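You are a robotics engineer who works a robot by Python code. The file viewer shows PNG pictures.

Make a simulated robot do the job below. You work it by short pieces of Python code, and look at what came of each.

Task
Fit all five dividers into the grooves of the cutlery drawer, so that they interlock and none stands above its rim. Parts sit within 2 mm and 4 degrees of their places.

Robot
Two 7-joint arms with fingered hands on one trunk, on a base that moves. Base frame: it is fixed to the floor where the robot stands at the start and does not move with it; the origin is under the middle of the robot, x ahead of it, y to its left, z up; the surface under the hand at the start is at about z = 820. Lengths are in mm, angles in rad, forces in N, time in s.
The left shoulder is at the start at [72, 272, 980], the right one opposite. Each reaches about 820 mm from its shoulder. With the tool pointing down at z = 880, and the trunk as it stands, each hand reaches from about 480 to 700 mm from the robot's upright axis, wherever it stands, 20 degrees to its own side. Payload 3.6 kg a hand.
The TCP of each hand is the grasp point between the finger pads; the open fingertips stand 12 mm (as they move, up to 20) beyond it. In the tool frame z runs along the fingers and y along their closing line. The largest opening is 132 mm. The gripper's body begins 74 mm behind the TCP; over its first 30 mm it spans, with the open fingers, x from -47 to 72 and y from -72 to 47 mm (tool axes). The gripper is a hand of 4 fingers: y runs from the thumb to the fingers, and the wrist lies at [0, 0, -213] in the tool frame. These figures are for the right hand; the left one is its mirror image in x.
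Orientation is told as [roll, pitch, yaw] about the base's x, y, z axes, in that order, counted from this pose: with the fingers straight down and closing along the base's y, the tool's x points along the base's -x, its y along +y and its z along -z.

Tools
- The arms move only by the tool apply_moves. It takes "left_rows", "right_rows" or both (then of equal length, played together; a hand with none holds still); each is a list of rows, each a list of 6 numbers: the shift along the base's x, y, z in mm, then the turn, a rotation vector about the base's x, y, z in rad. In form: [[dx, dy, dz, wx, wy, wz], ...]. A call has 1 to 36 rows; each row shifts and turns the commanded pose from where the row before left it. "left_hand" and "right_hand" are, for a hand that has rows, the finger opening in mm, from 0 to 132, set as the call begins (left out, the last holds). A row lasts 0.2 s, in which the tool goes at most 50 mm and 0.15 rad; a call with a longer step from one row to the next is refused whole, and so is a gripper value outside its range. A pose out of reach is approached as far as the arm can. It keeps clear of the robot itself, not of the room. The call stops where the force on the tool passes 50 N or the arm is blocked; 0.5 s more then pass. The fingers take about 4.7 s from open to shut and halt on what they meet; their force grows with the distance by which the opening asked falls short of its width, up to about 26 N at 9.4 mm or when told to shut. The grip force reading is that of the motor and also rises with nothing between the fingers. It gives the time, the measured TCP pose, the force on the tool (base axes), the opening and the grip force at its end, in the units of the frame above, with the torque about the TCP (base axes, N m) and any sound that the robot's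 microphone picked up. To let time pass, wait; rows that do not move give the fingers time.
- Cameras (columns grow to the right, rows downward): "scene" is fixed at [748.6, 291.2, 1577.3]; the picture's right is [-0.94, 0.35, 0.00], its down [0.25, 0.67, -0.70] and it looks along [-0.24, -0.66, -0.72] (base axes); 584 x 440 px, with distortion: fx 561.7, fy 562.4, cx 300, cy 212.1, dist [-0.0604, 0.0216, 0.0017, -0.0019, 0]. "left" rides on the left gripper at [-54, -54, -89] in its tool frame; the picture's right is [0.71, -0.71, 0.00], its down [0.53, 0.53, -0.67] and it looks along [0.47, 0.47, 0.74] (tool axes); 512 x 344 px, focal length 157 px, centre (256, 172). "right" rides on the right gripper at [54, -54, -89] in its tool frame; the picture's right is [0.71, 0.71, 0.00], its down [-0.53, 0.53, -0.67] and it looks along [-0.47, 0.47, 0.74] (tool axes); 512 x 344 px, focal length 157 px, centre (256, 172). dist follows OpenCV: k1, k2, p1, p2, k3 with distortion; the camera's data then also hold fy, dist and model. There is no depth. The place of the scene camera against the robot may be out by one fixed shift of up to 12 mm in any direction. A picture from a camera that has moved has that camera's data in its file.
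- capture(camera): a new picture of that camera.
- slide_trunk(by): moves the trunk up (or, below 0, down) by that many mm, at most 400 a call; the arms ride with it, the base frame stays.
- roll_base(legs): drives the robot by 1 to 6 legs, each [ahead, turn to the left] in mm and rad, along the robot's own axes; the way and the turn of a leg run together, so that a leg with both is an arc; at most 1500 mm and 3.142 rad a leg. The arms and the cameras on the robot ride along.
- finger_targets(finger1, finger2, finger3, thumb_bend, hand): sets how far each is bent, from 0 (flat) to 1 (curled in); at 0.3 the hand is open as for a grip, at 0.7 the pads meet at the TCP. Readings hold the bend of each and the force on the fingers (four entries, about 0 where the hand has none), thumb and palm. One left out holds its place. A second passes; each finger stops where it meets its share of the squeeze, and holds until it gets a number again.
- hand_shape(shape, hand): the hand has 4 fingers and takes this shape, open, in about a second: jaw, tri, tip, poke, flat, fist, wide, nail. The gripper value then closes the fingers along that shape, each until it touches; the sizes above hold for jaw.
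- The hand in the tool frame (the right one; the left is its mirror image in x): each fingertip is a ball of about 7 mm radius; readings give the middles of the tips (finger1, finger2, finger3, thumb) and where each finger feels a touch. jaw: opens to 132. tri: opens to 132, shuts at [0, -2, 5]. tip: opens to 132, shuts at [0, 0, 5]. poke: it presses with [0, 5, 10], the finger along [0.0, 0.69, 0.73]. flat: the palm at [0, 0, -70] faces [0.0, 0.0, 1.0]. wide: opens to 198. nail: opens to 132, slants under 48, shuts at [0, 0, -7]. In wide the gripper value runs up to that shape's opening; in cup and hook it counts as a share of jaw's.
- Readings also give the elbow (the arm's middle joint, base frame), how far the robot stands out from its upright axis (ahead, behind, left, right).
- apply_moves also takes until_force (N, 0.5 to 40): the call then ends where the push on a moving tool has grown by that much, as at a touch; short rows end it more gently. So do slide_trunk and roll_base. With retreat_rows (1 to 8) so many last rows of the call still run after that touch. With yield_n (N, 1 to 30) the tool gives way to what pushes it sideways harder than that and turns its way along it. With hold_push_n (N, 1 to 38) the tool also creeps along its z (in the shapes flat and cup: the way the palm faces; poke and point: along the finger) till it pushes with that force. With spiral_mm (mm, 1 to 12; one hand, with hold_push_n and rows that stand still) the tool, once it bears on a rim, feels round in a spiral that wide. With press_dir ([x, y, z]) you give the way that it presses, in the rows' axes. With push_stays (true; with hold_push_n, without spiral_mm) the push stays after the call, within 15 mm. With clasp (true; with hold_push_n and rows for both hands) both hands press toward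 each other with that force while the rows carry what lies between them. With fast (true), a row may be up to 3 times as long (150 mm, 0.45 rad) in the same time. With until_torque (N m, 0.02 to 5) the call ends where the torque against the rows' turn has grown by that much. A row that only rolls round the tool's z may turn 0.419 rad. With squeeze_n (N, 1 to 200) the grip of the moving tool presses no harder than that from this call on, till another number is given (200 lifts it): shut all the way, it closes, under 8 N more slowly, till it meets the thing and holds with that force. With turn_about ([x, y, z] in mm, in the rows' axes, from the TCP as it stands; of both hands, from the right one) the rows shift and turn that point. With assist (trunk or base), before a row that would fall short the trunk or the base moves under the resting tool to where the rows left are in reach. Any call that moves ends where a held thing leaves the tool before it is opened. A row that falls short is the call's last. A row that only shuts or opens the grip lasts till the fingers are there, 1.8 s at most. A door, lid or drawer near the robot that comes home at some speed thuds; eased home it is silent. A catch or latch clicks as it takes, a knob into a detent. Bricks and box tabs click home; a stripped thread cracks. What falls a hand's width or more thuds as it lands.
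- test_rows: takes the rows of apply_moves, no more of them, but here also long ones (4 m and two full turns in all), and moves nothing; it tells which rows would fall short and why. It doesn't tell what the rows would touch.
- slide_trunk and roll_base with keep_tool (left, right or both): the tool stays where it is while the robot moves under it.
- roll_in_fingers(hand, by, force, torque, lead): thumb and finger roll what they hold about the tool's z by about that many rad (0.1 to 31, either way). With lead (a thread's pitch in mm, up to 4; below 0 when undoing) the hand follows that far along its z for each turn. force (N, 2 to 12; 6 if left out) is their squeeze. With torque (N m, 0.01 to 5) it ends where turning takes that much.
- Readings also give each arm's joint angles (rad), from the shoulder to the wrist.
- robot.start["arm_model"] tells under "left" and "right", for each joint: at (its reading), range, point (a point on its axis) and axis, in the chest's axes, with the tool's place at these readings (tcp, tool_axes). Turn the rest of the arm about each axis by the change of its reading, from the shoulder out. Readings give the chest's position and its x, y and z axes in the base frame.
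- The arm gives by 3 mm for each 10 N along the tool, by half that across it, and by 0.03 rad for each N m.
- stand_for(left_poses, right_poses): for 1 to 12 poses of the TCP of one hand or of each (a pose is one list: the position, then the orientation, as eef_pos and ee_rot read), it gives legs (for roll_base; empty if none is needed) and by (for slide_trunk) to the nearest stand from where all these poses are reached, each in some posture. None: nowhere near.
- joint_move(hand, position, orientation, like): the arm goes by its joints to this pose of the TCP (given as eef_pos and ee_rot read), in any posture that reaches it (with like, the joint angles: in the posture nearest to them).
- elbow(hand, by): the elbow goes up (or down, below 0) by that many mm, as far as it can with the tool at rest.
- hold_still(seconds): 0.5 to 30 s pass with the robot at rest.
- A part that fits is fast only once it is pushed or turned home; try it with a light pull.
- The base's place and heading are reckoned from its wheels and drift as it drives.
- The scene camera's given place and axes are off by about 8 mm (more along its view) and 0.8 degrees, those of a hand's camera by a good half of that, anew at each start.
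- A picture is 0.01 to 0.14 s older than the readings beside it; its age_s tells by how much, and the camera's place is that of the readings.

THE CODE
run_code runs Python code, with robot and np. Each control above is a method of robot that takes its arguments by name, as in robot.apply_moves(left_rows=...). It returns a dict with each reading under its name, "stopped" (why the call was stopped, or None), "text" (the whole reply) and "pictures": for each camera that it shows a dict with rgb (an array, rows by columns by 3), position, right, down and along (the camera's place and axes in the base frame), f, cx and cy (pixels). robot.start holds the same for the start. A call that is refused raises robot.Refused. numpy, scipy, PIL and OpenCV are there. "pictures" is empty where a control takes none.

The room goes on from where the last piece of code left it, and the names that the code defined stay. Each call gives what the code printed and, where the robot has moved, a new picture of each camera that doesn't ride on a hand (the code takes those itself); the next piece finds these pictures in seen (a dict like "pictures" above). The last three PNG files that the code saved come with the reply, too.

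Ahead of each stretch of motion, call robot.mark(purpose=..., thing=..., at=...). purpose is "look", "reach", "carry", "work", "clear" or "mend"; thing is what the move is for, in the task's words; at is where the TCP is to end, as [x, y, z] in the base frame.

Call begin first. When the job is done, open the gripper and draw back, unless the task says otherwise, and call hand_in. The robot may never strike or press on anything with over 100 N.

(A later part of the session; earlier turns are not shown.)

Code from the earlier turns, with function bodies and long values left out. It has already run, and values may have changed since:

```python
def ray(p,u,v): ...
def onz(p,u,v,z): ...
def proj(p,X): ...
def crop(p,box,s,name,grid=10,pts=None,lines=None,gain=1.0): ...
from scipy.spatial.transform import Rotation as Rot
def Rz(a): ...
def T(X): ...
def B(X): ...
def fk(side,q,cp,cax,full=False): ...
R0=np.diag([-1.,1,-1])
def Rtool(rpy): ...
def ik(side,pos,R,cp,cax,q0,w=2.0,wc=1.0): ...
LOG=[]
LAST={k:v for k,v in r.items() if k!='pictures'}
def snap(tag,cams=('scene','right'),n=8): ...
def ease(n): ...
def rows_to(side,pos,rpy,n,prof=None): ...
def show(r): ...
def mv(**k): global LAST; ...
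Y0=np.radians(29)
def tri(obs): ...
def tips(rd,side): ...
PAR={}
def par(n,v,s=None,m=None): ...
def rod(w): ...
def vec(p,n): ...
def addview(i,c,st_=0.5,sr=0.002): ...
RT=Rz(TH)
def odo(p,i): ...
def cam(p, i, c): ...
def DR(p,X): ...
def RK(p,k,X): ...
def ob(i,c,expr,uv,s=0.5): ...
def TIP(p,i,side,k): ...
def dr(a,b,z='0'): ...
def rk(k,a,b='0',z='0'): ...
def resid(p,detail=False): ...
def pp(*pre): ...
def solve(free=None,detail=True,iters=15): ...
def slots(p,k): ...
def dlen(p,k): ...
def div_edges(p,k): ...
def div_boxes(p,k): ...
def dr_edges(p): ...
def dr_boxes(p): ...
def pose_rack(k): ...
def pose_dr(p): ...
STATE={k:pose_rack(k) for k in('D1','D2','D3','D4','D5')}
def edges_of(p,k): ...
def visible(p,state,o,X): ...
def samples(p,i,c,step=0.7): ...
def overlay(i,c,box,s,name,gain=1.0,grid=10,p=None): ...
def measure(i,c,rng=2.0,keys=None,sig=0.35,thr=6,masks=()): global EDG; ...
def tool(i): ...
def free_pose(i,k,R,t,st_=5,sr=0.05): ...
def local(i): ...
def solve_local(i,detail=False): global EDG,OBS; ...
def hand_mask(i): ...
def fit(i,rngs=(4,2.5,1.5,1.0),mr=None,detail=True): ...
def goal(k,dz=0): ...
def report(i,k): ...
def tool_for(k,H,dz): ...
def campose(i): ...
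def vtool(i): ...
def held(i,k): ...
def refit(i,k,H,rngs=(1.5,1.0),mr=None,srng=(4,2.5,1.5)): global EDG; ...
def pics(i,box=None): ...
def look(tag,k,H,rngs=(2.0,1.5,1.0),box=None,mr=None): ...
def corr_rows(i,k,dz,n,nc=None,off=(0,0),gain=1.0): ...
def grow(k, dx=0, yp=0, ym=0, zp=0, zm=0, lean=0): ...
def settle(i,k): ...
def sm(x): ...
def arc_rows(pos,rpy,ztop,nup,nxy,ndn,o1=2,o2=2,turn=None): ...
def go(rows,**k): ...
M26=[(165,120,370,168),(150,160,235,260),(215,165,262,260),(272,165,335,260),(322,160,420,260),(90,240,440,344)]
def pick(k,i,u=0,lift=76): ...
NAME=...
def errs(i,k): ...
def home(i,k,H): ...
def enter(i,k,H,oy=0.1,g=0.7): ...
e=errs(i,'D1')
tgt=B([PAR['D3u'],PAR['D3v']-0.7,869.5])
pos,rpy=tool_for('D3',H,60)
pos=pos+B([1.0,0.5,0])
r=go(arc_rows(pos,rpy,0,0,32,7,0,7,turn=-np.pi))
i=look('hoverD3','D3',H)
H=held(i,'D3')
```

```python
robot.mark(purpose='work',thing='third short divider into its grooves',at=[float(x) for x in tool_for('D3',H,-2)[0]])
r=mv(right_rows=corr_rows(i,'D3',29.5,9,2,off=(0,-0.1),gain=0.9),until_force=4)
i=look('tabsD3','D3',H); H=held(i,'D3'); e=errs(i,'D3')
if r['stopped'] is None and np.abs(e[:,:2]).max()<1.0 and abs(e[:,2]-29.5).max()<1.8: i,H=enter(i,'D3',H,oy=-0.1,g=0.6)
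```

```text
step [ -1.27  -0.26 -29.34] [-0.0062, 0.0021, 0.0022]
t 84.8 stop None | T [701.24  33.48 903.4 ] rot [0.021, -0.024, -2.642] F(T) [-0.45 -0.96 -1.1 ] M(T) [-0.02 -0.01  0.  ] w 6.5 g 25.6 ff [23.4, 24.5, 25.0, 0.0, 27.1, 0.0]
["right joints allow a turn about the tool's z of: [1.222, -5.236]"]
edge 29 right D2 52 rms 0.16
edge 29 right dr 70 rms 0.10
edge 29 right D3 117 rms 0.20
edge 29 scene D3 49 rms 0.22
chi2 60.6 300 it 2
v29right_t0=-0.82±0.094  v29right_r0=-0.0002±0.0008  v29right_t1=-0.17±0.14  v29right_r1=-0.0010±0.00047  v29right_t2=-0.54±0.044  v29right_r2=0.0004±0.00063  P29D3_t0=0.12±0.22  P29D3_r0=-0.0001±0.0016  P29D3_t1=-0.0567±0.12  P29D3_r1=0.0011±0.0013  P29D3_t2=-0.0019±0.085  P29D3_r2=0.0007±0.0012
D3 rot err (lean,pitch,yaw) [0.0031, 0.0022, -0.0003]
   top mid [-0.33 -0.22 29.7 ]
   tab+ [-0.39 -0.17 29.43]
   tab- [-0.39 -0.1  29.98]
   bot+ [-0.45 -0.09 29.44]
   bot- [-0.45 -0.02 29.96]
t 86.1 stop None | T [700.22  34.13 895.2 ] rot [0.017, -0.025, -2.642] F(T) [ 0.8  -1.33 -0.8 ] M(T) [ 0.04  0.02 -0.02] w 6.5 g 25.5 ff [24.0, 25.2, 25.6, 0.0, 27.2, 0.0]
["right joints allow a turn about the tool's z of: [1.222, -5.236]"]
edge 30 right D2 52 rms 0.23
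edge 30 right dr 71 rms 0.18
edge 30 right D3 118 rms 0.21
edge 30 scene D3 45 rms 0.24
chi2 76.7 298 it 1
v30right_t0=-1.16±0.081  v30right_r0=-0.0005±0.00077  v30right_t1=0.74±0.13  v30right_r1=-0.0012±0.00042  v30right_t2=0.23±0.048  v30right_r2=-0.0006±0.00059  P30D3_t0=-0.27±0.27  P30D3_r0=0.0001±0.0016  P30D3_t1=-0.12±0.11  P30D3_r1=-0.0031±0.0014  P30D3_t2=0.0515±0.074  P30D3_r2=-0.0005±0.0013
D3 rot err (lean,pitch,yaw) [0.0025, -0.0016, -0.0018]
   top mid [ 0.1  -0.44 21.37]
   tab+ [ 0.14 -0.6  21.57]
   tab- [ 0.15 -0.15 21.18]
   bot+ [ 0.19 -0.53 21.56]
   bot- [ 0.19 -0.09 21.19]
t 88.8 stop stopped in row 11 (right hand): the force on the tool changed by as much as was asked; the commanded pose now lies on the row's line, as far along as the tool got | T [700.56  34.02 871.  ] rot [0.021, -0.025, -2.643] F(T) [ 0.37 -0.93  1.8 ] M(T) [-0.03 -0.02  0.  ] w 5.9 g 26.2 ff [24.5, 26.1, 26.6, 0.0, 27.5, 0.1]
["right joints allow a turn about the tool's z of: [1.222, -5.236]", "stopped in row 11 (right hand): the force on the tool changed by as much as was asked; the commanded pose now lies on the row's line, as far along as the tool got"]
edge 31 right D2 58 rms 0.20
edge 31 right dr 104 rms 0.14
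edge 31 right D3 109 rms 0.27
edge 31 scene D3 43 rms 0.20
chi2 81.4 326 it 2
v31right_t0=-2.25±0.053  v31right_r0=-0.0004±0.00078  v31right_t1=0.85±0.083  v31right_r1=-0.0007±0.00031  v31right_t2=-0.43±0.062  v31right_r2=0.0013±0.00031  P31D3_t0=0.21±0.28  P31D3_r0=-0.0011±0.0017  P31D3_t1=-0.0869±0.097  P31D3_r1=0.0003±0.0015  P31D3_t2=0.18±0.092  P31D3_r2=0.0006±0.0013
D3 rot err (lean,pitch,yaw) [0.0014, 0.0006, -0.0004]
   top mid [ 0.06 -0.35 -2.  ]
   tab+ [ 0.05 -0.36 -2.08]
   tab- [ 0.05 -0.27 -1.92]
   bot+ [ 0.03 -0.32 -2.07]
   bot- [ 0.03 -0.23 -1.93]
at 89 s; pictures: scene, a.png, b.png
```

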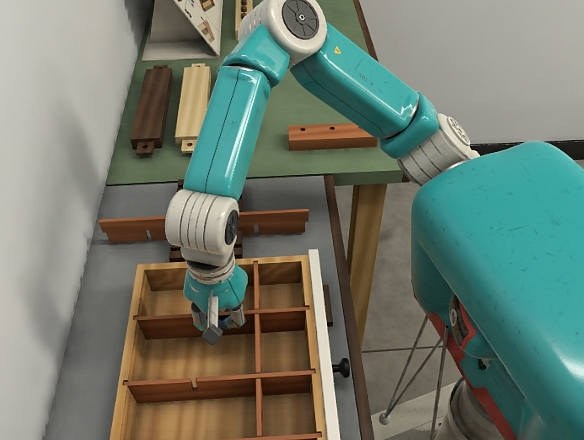

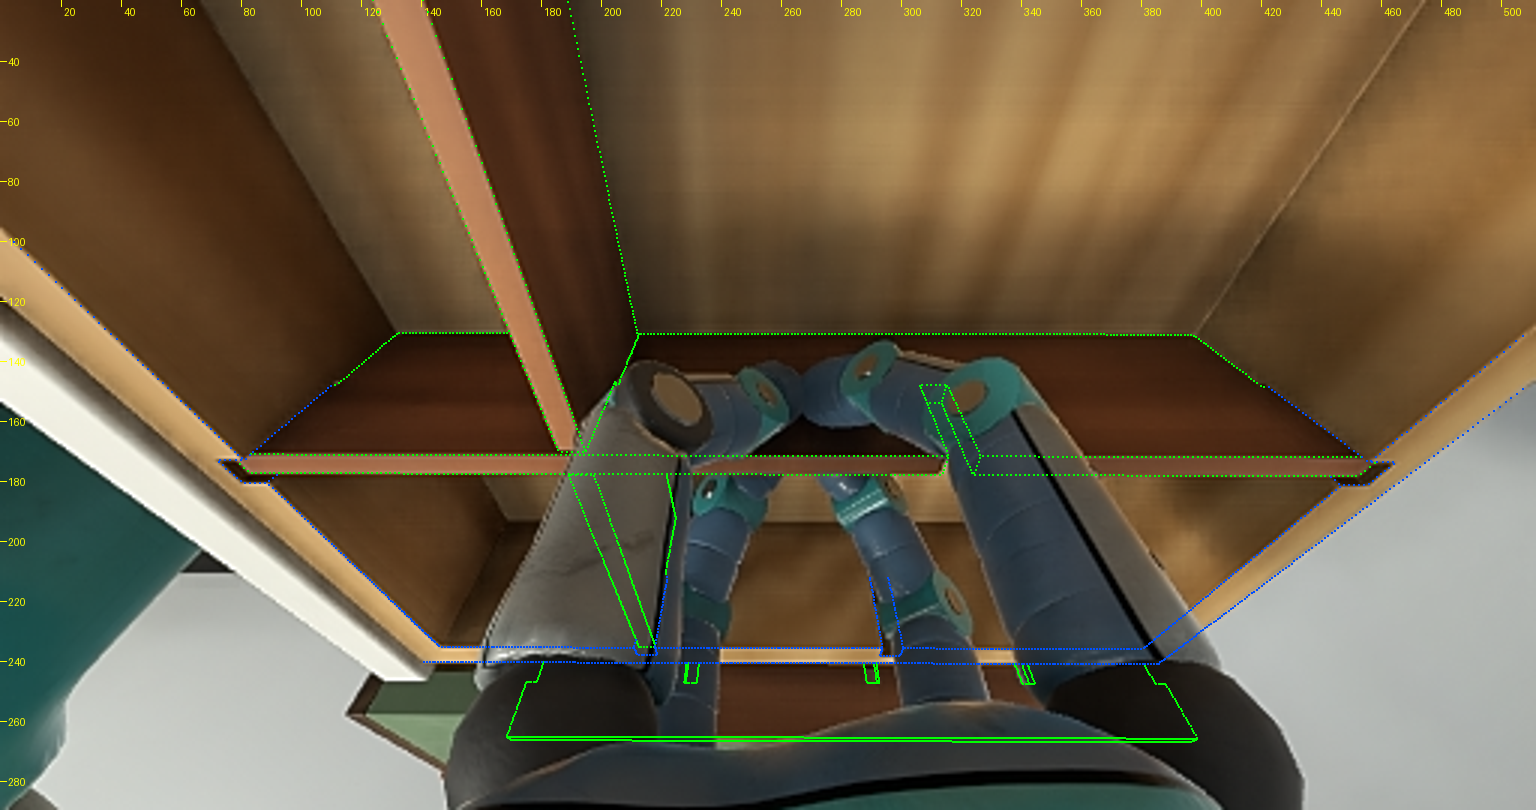

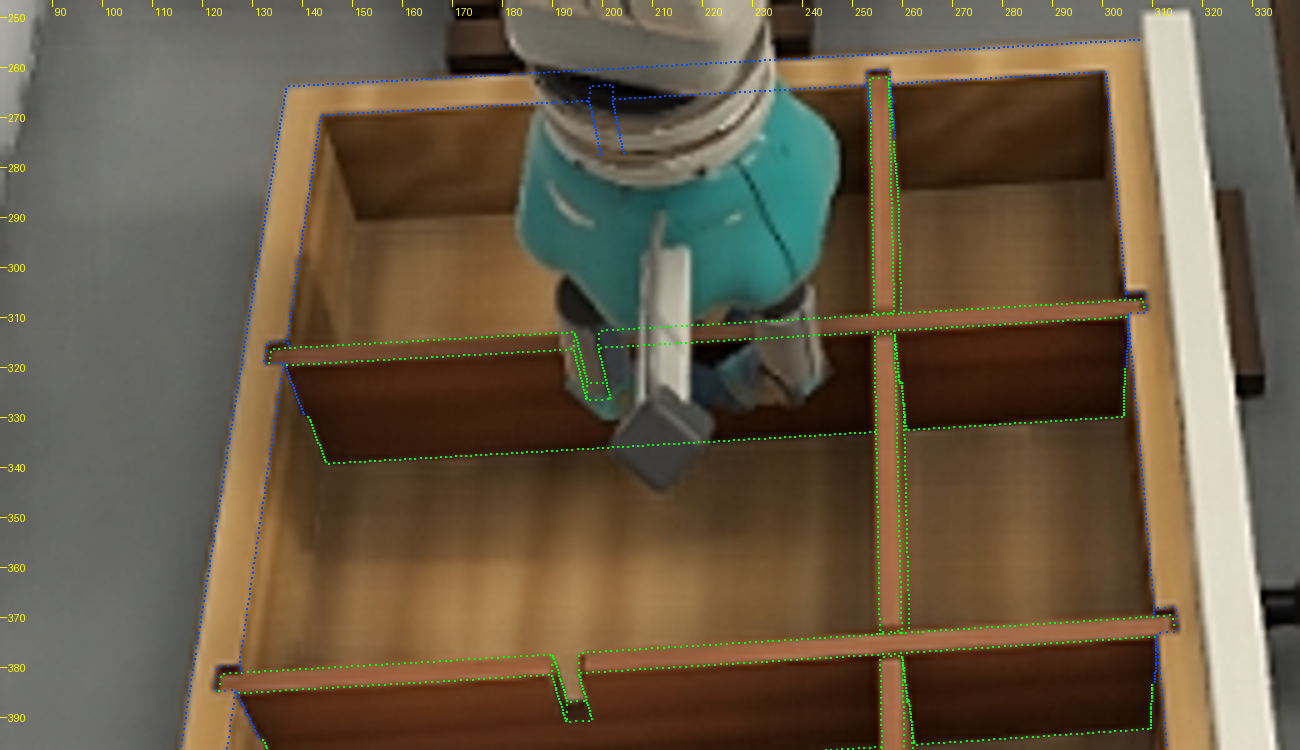

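```python
settle(i,'D3')
robot.mark(purpose='clear',thing='third short divider in its grooves',at=[float(x) for x in np.array(LAST['right_eef_pos'])+[0,0,50]])
r=mv(right_rows=[[0]*6],right_hand=26)
g=RK(PAR,'D4',[-29,0,0]); tgt=B([g[0],g[1]-0.7,869.5])
robot.mark(purpose='reach',thing=NAME['D4'],at=[float(x) for x in tgt])
r=go(arc_rows(tgt+[0,0,30],[0,0,Y0-0.013-np.pi],920,6,10,5,2,4))
i=look('preD4',None,None,mr=M26); print(g,vtool(i)[1],Rot.from_matrix(RT@vtool(i)[0]@R0.T).as_euler('xyz').round(4).tolist())
```

```text
t 90.1 stop None | T [700.16  34.32 870.5 ] rot [0.017, -0.024, -2.644] F(T) [-1.09  0.52 -0.3 ] M(T) [-0.    0.01  0.01] w 26.2 g 0.0 ff [0.1, 0.1, 0.0, 0.1, 0.0, 0.1]
["right joints allow a turn about the tool's z of: [1.222, -5.236]"]
rows 15 max step 29.361436500076447 0.004407468599006243
t 93.4 stop None | T [ 705.07 -166.72  899.  ] rot [0.001, -0.005, -2.649] F(T) [0.74 0.32 0.  ] M(T) [ 0.01 -0.01  0.02] w 26.1 g 0.0 ff [0.0, 0.0, 0.0, 0.0, 0.2, 0.0]
["right joints allow a turn about the tool's z of: [1.222, -4.887]"]
edge 32 right D4 148 rms 0.21
chi2 44.7 154 it 2
v32right_t0=-0.22±0.32  v32right_r0=0.0023±0.0013  v32right_t1=0.34±0.18  v32right_r1=-0.0007±0.00096  v32right_t2=1.44±0.11  v32right_r2=0.0007±0.00051
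[ 703.7  -163.34  879.68] [ 705.14 -164.18  899.94] [-0.0022, -0.002, -2.6492]
at 93 s; pictures: scene, a.png, b.png
```

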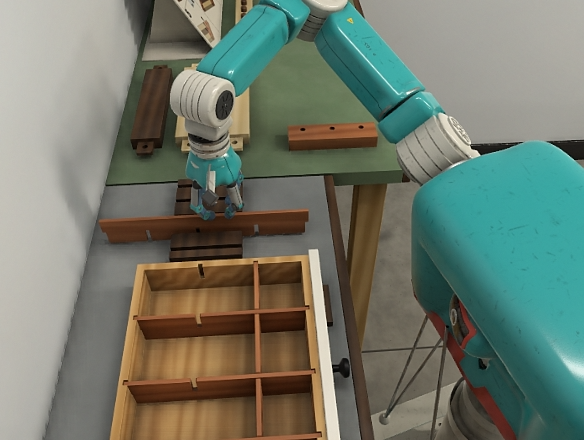

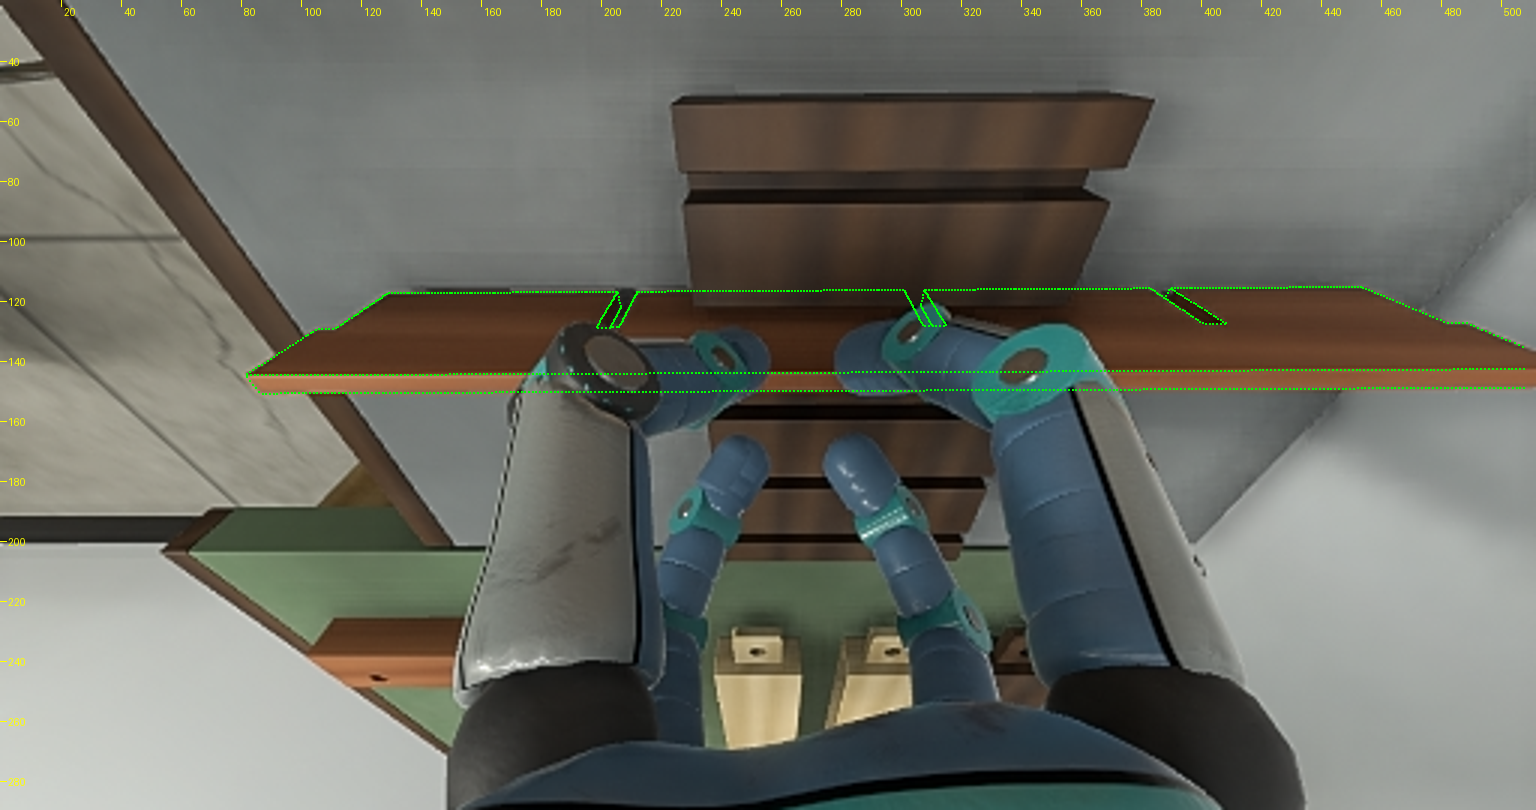

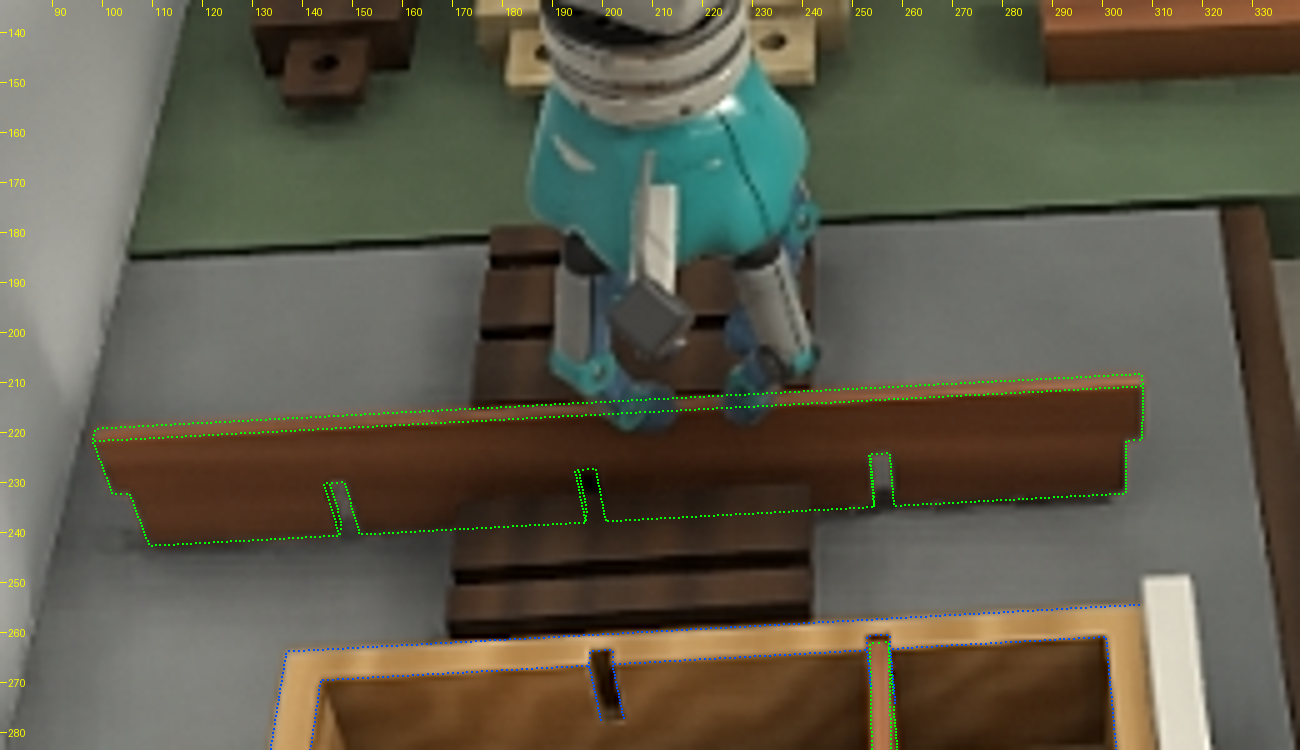

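```python
k='D4'
tv=vtool(i)[1]; R,t=STATE[k](PAR); g=t+R@[-29,0,0]; dd=B([g[0]-tv[0],g[1]-tv[1],869.8-tv[2]]); print('down',T(dd))
a=np.diff(sm(np.arange(6)/3)); b=np.diff(ease(5))
r=mv(right_rows=[[float(dd[0]*x),float(dd[1]*x),float(dd[2]*y),0,0,0] for x,y in zip(a,b)])
assert r['stopped'] is None and np.linalg.norm(r['right_wrist_force'])<3 and max(r['right_finger forces'])<1
r=mv(right_rows=[[0]*6],right_hand=0); print(r['right_fingertips'])
assert r['right_width']>3
d=snap('grip'+k); i=len(LOG)-1; d['state']=dict(STATE); addview(i,'right',1.0,0.002)
free_pose(i,k,R,t); fit(i,(4,3,2,1.5,1)); pp(f'P{i}D'); H=held(i,k); print(H[1])
robot.mark(purpose='carry',thing=NAME[k],at=[float(x) for x in tool_for(k,H,60)[0]])
r=mv(right_rows=[[0,0,float(z),0,0,0] for z in np.diff(ease(8))*78])
i=look('lift'+k,k,H,rngs=(4,3,2,1.5,1)); H=held(i,k); print(H[1])
```

```text
down [ -1.44   0.84 -30.14]
t 94.6 stop None | T [ 703.1  -164.57  868.6 ] rot [0.003, -0.005, -2.651] F(T) [ 0.87  0.25 -0.4 ] M(T) [ 0.01 -0.01  0.01] w 26.1 g 0.0 ff [0.1, 0.1, 0.1, 0.1, 0.0, 0.0]
["right joints allow a turn about the tool's z of: [1.222, -4.887]"]
t 96.1 stop None | T [ 703.65 -165.04  869.3 ] rot [0.003, -0.005, -2.649] F(T) [0.25 0.59 1.2 ] M(T) [ 0.02 -0.03  0.02] w 9.3 g 25.7 ff [26.0, 25.4, 23.6, 0.0, 25.0, 0.0]
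["right joints allow a turn about the tool's z of: [1.222, -4.887]"]
[[7.7, 0.1, 3.3], [-0.1, 10.9, 3.2], [-11.1, 0.6, 3.7], [0.6, -8.0, 4.2]]
edge 33 right D4 188 rms 0.24
edge 33 scene D4 90 rms 0.25
chi2 94.8 290 it 2
P33D4_t0=-0.0980±0.15  P33D4_r0=0.0234±0.0024  P33D4_t1=-1.90±0.44  P33D4_r1=0.0107±0.0015  P33D4_t2=0.0700±0.47  P33D4_r2=-0.0068±0.0015
[ 19.43  21.66 -10.99]
t 98.1 stop None | T [ 703.35 -163.98  947.9 ] rot [0.001, -0.003, -2.649] F(T) [ 0.36 -1.25 -0.7 ] M(T) [-0.    0.05  0.04] w 9.3 g 25.7 ff [25.6, 25.3, 24.0, 0.0, 25.4, 0.0]
["right joints allow a turn about the tool's z of: [1.222, -4.887]"]
Traceback (most recent call last):
  File "code17", line 15, in solve_local
    EDG=[e for e in E if e['i']==i]; OBS=[o for o in O if o[0]==i]; solve(local(i),detail)
                                                                    ~~~~~^^^^^^^^^^^^^^^^^
  File "code12", line 12, in solve
    e=f(x); J=np.stack([(f(x+I[k]*sc[k]*1e-3)-e)/1e-3 for k in range(len(x))],1)
  File "code12", line 9, in f
    p=dict(PAR); p.update(zip(names,x)); return np.r_[resid(p),(x-m)/s]
                                                      ~~~~~^^^
  File "code11", line 83, in resid
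    return np.concatenate(out)
           ~~~~~~~~~~~~~~^^^^^
ValueError: need at least one array to concatenate
at 98 s; pictures: scene
```

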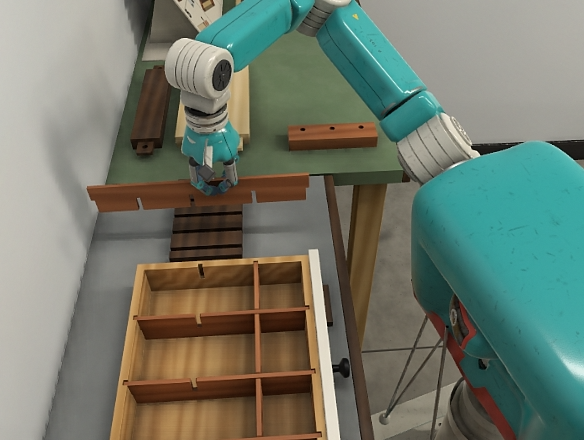

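```python
i=len(LOG)-1
refit(i,'D4',H,rngs=(4,3,2,1.5,1),srng=()); pp(f'P{i}D',f'v{i}r'); pics(i); H=held(i,'D4'); print(H[1])
R,t=LOG[i]['state']['D4'](PAR); print(t,Rot.from_matrix(R).as_rotvec().round(4).tolist(),R@[168,0,-53.3]+t,R@[-168,0,-53.3]+t)
```

```text
edge 34 right D4 209 rms 0.20
edge 34 scene D4 111 rms 0.21
chi2 98.7 332 it 2
v34right_t0=0.34±0.32  v34right_r0=-0.0004±0.0017  v34right_t1=1.04±0.44  v34right_r1=-0.0003±0.0014  v34right_t2=-0.82±0.42  v34right_r2=0.0003±0.0014  P34D4_t0=0.32±0.14  P34D4_r0=-0.0001±0.0021  P34D4_t1=0.99±0.41  P34D4_r1=0.0114±0.0014  P34D4_t2=-1.11±0.38  P34D4_r2=-0.0030±0.0015
[ 19.56  21.87 -10.68]
[ 732.88 -164.69  958.18] [0.0277, 0.0236, -0.0242] [ 899.55 -167.21  900.91] [ 563.74 -159.18  908.93]
at 98 s; pictures: a.png, b.png
```

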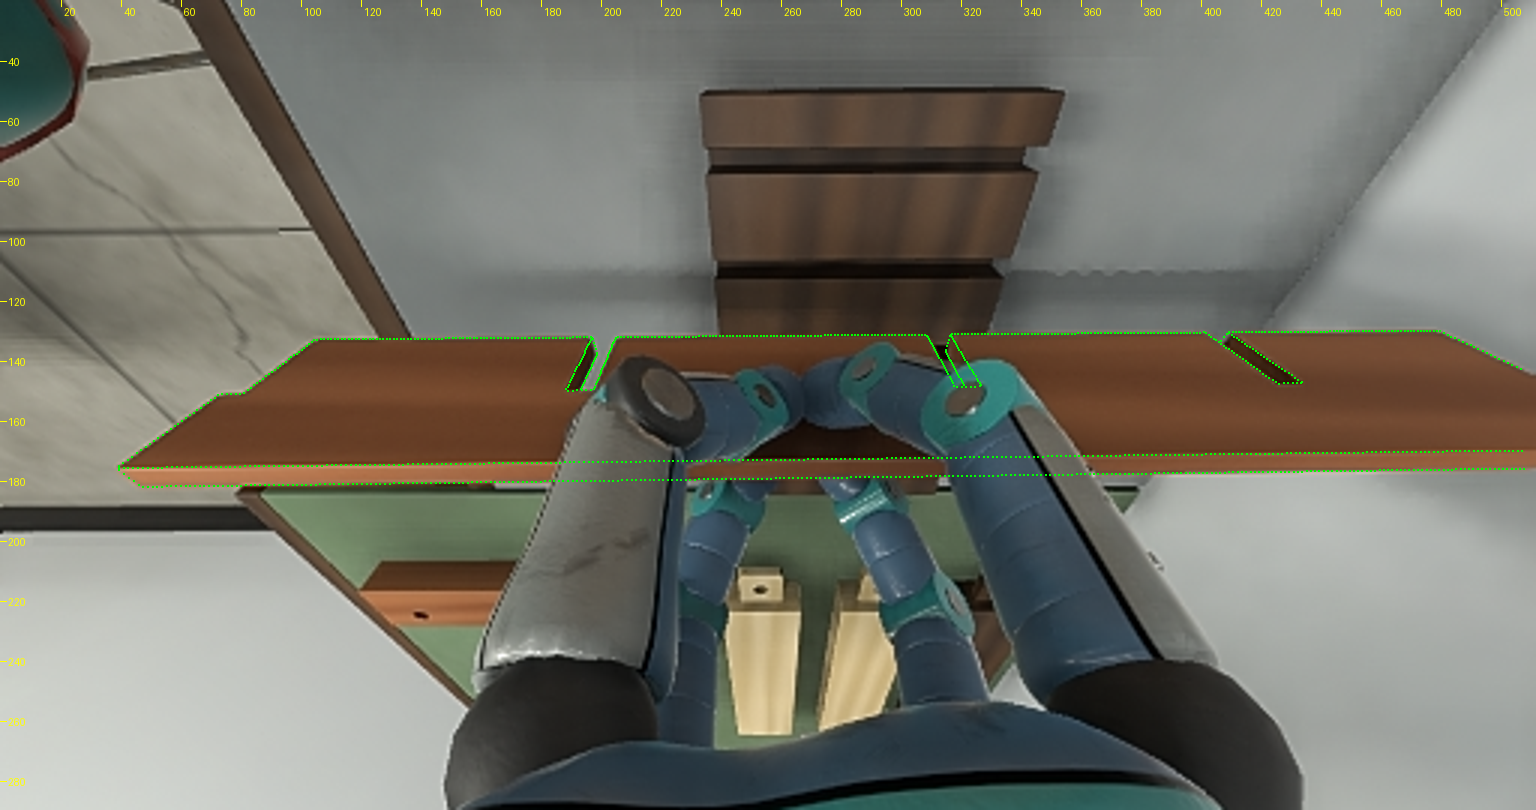

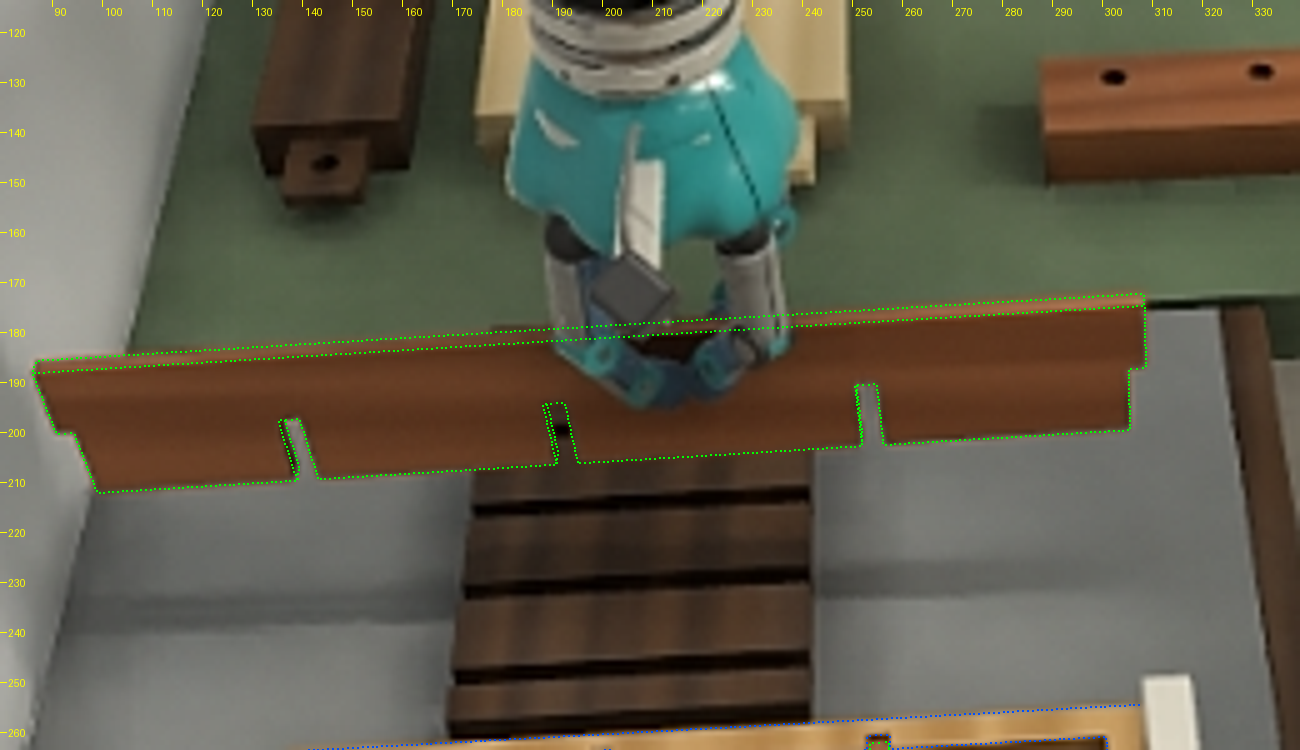

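```python
pos,rpy=tool_for('D4',H,62); pos=pos+B([1.0,0.0,0])
r=go(arc_rows(pos,rpy,0,0,18,6,0,6))
i=look('hoverD4','D4',H,rngs=(3,2,1.5,1)); H=held(i,'D4'); print(H[1],r['right_joint angles'],r['chest position'])
```

```text
rows 18 max step 21.0788501088201 0.1312831215037936
t 102.2 stop None | T [737.16  87.79 933.5 ] rot [0.035, -0.001, -1.064] F(T) [ 0.63 -1.48 -1.4 ] M(T) [ 0.   -0.01  0.  ] w 8.9 g 25.9 ff [26.3, 25.9, 23.6, 0.1, 24.6, 0.0]
["right joints allow a turn about the tool's z of: [2.967, -3.665]"]
edge 35 right D1 57 rms 0.31
edge 35 right D2 93 rms 0.25
edge 35 right D3 59 rms 0.33
edge 35 right D5 84 rms 0.22
edge 35 right dr 120 rms 0.23
edge 35 right D4 202 rms 0.25
edge 35 scene D4 39 rms 0.33
chi2 287.2 666 it 1
v35right_t0=-0.93±0.082  v35right_r0=0.0035±0.00033  v35right_t1=-0.41±0.072  v35right_r1=0.0001±0.00051  v35right_t2=-0.47±0.034  v35right_r2=-0.0031±0.00015  P35D4_t0=0.16±0.13  P35D4_r0=-0.0009±0.0013  P35D4_t1=0.0407±0.063  P35D4_r1=0.0006±0.00063  P35D4_t2=0.0511±0.067  P35D4_r2=-0.0020±0.00043
D4 rot err (lean,pitch,yaw) [0.0043, -0.0061, -0.0007]
   top mid [ 0.62 -0.3  61.43]
   tab+ [ 0.77 -0.31 62.49]
   tab- [ 0.78 -0.06 60.37]
   bot+ [ 0.94 -0.19 62.45]
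   bot- [ 0.94  0.06 60.41]
[ 19.69  21.97 -10.72] [2.255, 0.838, -1.705, 1.459, 2.154, -1.482, 0.485] [254.5, 1.2, 951.0]
at 102 s; pictures: scene, a.png, b.png
```

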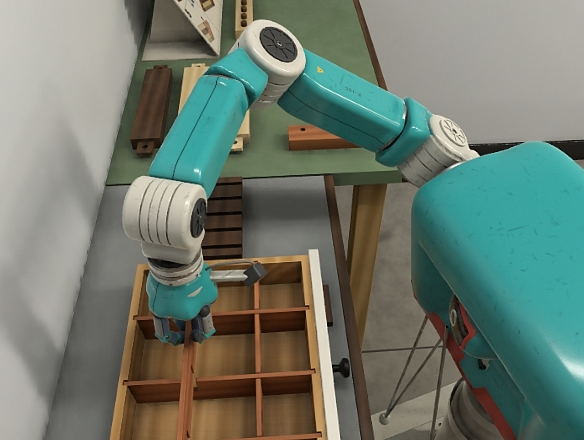

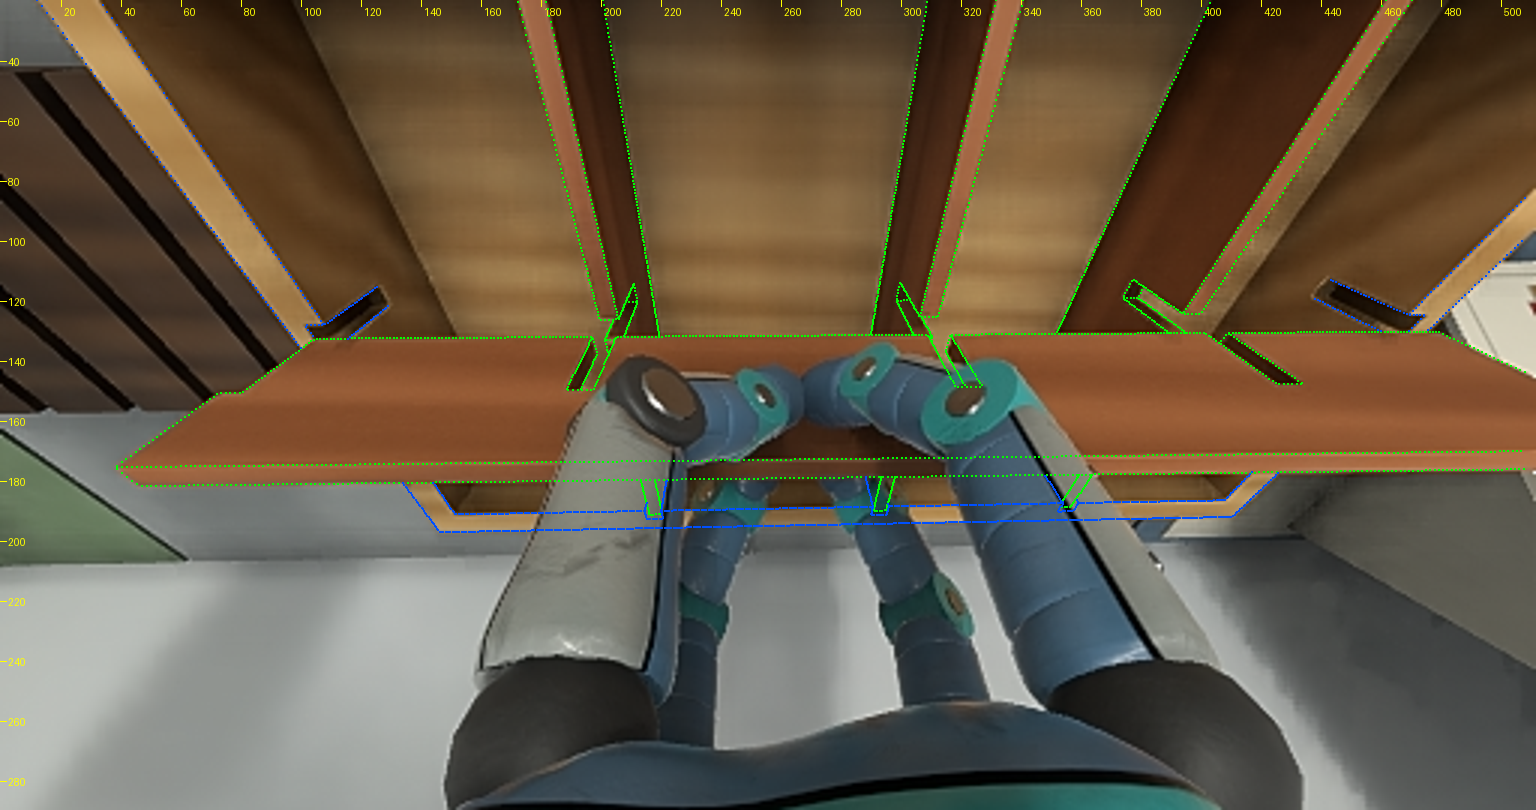

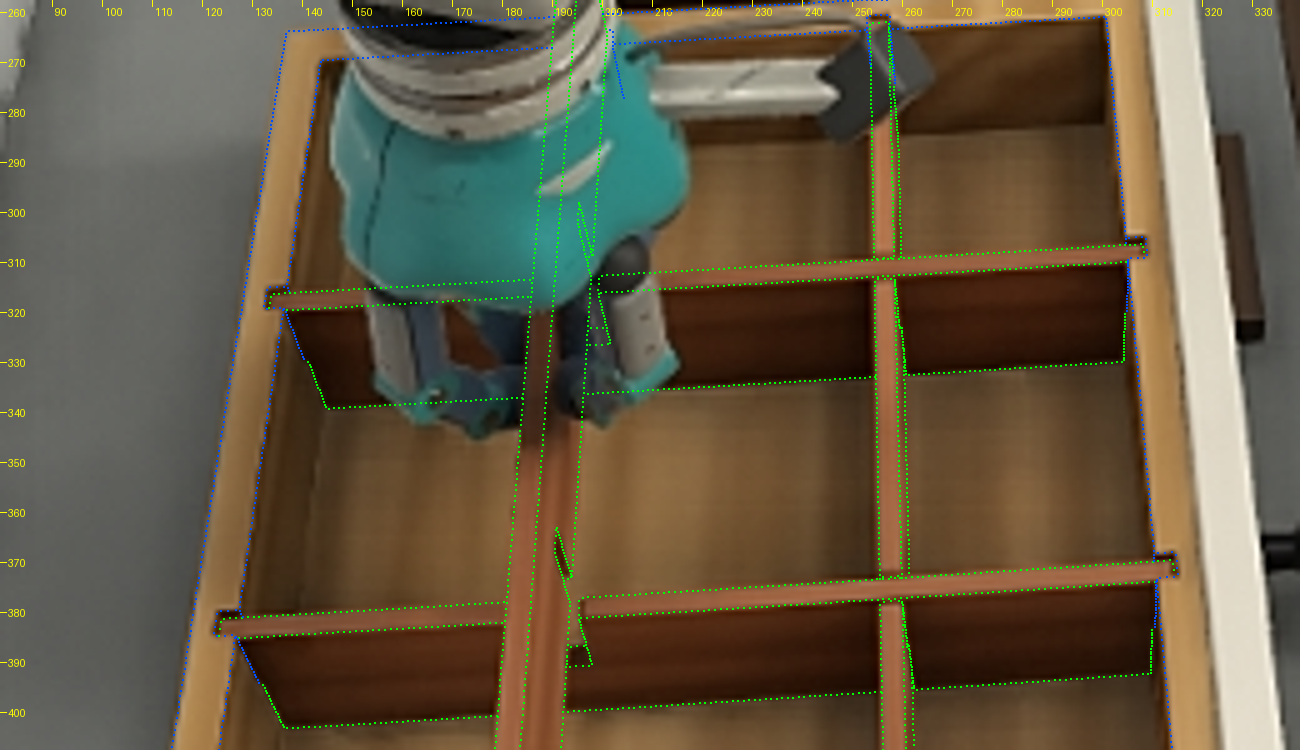

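```python
robot.mark(purpose='work',thing='last long divider into its grooves',at=[float(x) for x in tool_for('D4',H,-2)[0]])
r=mv(right_rows=corr_rows(i,'D4',29.5,9,2,off=(0.35,0),gain=0.7),until_force=4)
i=look('tabsD4','D4',H); H=held(i,'D4'); e=errs(i,'D4')
if r['stopped'] is None and np.abs(e[:,:2]).max()<0.6 and abs(e[:,2]-29.5).max()<1.8: i,H=enter(i,'D4',H,oy=0,g=0.3)
```

```text
step [ -0.16  -0.23 -31.75] [-0.0043, -0.003, 0.0005]
t 104.5 stop None | T [736.64  88.89 901.9 ] rot [0.039, -0.009, -1.065] F(T) [ 0.18 -0.99 -0.8 ] M(T) [ 0.02 -0.01  0.  ] w 8.9 g 25.4 ff [27.4, 26.4, 23.3, 0.0, 23.8, 0.1]
["right joints allow a turn about the tool's z of: [2.967, -3.665]"]
edge 36 right D1 55 rms 0.25
edge 36 right D2 39 rms 0.40
edge 36 right D3 57 rms 0.32
edge 36 right D5 71 rms 0.21
edge 36 right dr 81 rms 0.25
edge 36 right D4 152 rms 0.25
edge 36 scene D4 28 rms 0.31
chi2 224.5 495 it 1
v36right_t0=-1.57±0.073  v36right_r0=0.0018±0.0003  v36right_t1=0.43±0.057  v36right_r1=0.0018±0.00048  v36right_t2=0.73±0.033  v36right_r2=0.0022±0.00023  P36D4_t0=-0.0819±0.29  P36D4_r0=-0.0034±0.0015  P36D4_t1=0.14±0.08  P36D4_r1=-0.0009±0.0011  P36D4_t2=0.11±0.091  P36D4_r2=-0.0001±0.0009
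D4 rot err (lean,pitch,yaw) [-0.004, -0.0028, 0.0043]
   top mid [ 0.42 -0.08 30.3 ]
   tab+ [ 0.49  0.57 30.79]
   tab- [ 0.49 -0.93 29.82]
   bot+ [ 0.57  0.44 30.77]
   bot- [ 0.57 -1.02 29.83]
at 104 s; pictures: scene, a.png, b.png
```

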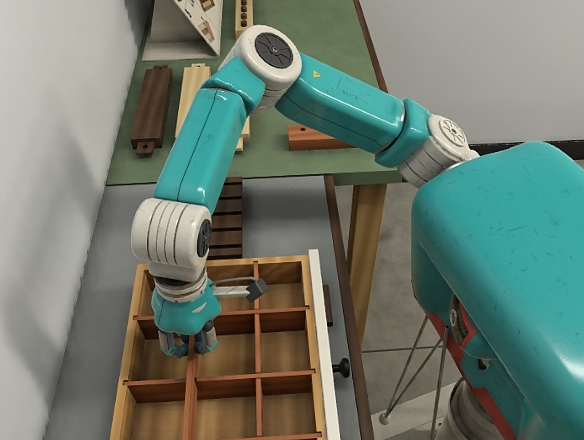

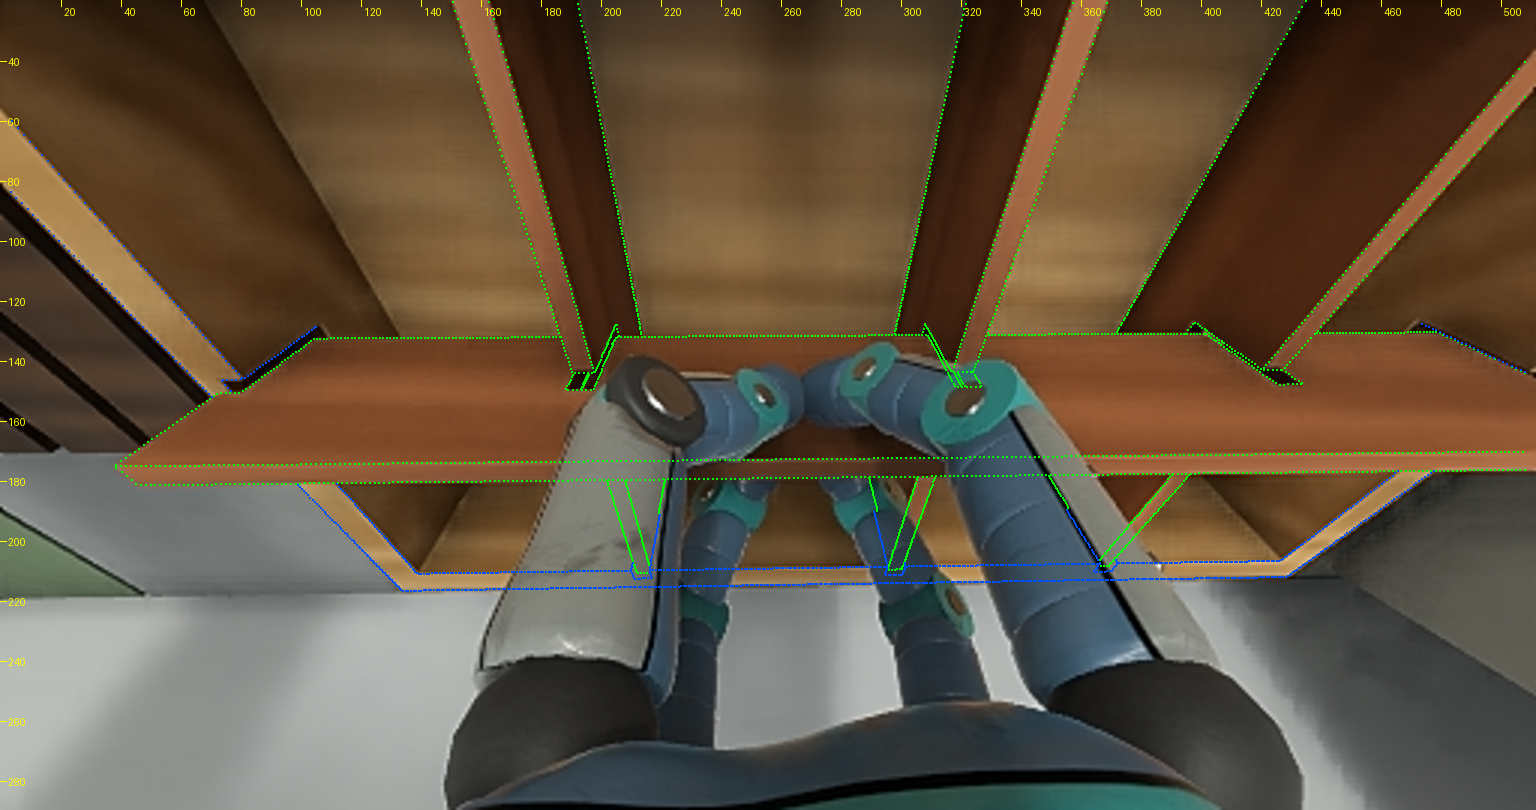

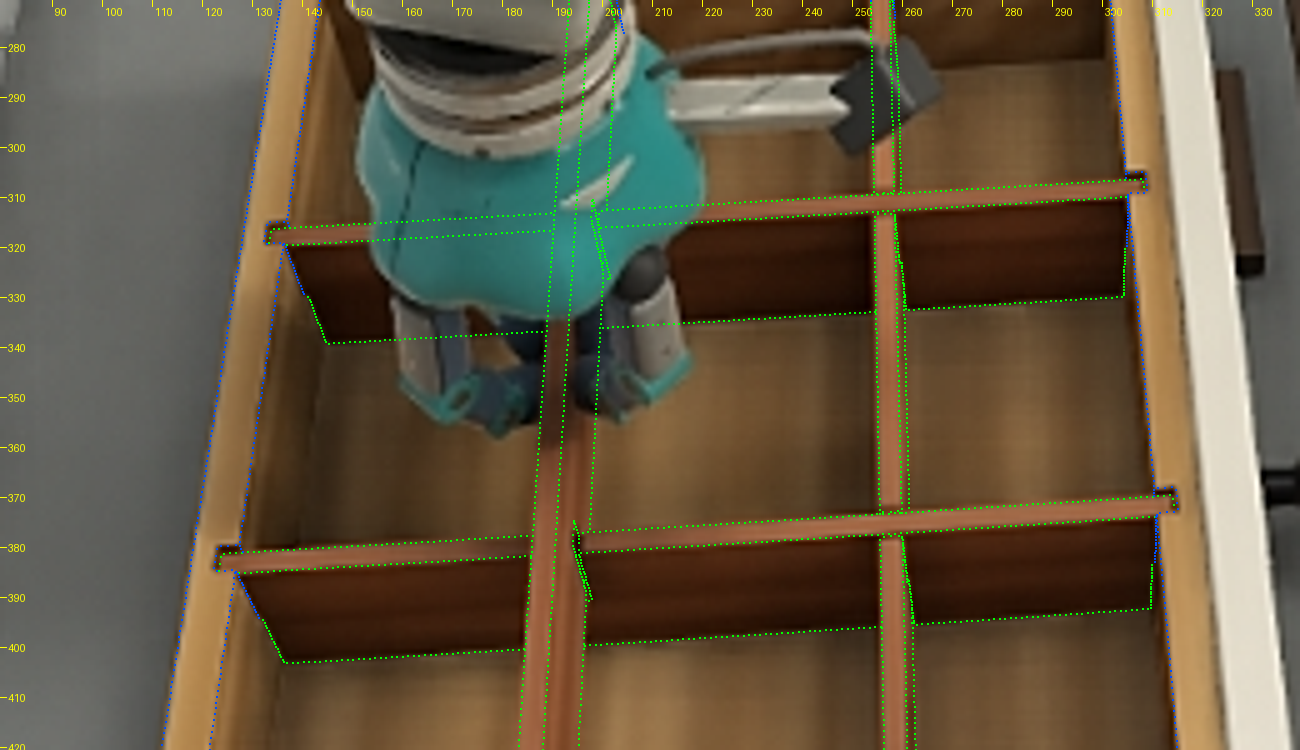

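```python
r=mv(right_rows=[grow('D4',-0.15,-0.5,0.85,-1,-1),grow('D4',0,0,0,-2,-2),grow('D4',0,0,0,-2,-2),grow('D4',0,0,0,-2,-2),grow('D4',0,0,0,-1.5,-1.5)],until_force=4)
i=look('inD4','D4',H); H=held(i,'D4'); e=errs(i,'D4')
if r['stopped'] is None and e[:,2].max()<24.5: i,H=home(i,'D4',H)
```

```text
t 106.0 stop None | T [736.    88.19 894.5 ] rot [0.04, -0.007, -1.073] F(T) [0.45 0.23 0.7 ] M(T) [-0.05 -0.    0.03] w 8.5 g 26.4 ff [28.1, 26.3, 24.4, 0.1, 23.8, 0.0]
["right joints allow a turn about the tool's z of: [2.967, -3.665]"]
edge 37 right D1 56 rms 0.35
edge 37 right D2 42 rms 0.20
edge 37 right D3 61 rms 0.44
edge 37 right D5 67 rms 0.17
edge 37 right dr 75 rms 0.26
edge 37 right D4 129 rms 0.27
edge 37 scene D4 29 rms 0.25
chi2 271.0 471 it 2
v37right_t0=-1.31±0.07  v37right_r0=-0.0031±0.00028  v37right_t1=0.26±0.051  v37right_r1=-0.0000±0.00046  v37right_t2=1.79±0.033  v37right_r2=0.0020±0.00021  P37D4_t0=0.29±0.66  P37D4_r0=-0.0031±0.0019  P37D4_t1=0.0546±0.14  P37D4_r1=-0.0004±0.0016  P37D4_t2=-0.18±0.15  P37D4_r2=0.0018±0.0014
D4 rot err (lean,pitch,yaw) [-0.0081, 0.0009, -0.0024]
   top mid [ 0.43  0.29 21.71]
   tab+ [ 0.41 -0.34 21.55]
   tab- [ 0.41  0.5  21.88]
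   bot+ [ 0.38 -0.54 21.56]
   bot- [ 0.38  0.27 21.87]
t 108.8 stop stopped in row 11 (right hand): the force on the tool changed by as much as was asked; the commanded pose now lies on the row's line, as far along as the tool got | T [735.63  88.39 870.  ] rot [0.042, -0.009, -1.069] F(T) [ 1.26 -0.05  1.1 ] M(T) [-0.06  0.    0.04] w 8.5 g 25.8 ff [29.4, 27.5, 25.5, 0.0, 24.4, 0.0]
["right joints allow a turn about the tool's z of: [2.967, -3.665]", "stopped in row 11 (right hand): the force on the tool changed by as much as was asked; the commanded pose now lies on the row's line, as far along as the tool got"]
edge 38 right D1 56 rms 0.21
edge 38 right D3 66 rms 0.18
edge 38 right D5 66 rms 0.28
edge 38 right dr 80 rms 0.21
edge 38 right D4 123 rms 0.29
edge 38 scene D4 24 rms 0.15
chi2 172.0 427 it 2
v38right_t0=-1.51±0.055  v38right_r0=0.0013±0.00021  v38right_t1=0.0954±0.035  v38right_r1=0.0015±0.00035  v38right_t2=1.69±0.026  v38right_r2=0.0028±0.00028  P38D4_t0=0.23±0.42  P38D4_r0=0.0023±0.0019  P38D4_t1=0.10±0.095  P38D4_r1=0.0033±0.0014  P38D4_t2=0.19±0.1  P38D4_r2=-0.0005±0.0013
D4 rot err (lean,pitch,yaw) [-0.0042, 0.0016, -0.0032]
   top mid [ 0.95  0.22 -1.81]
   tab+ [ 0.9  -0.44 -2.1 ]
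   tab- [ 0.9   0.66 -1.53]
   bot+ [ 0.86 -0.54 -2.09]
   bot- [ 0.86  0.53 -1.54]
at 109 s; pictures: scene, a.png, b.png
```

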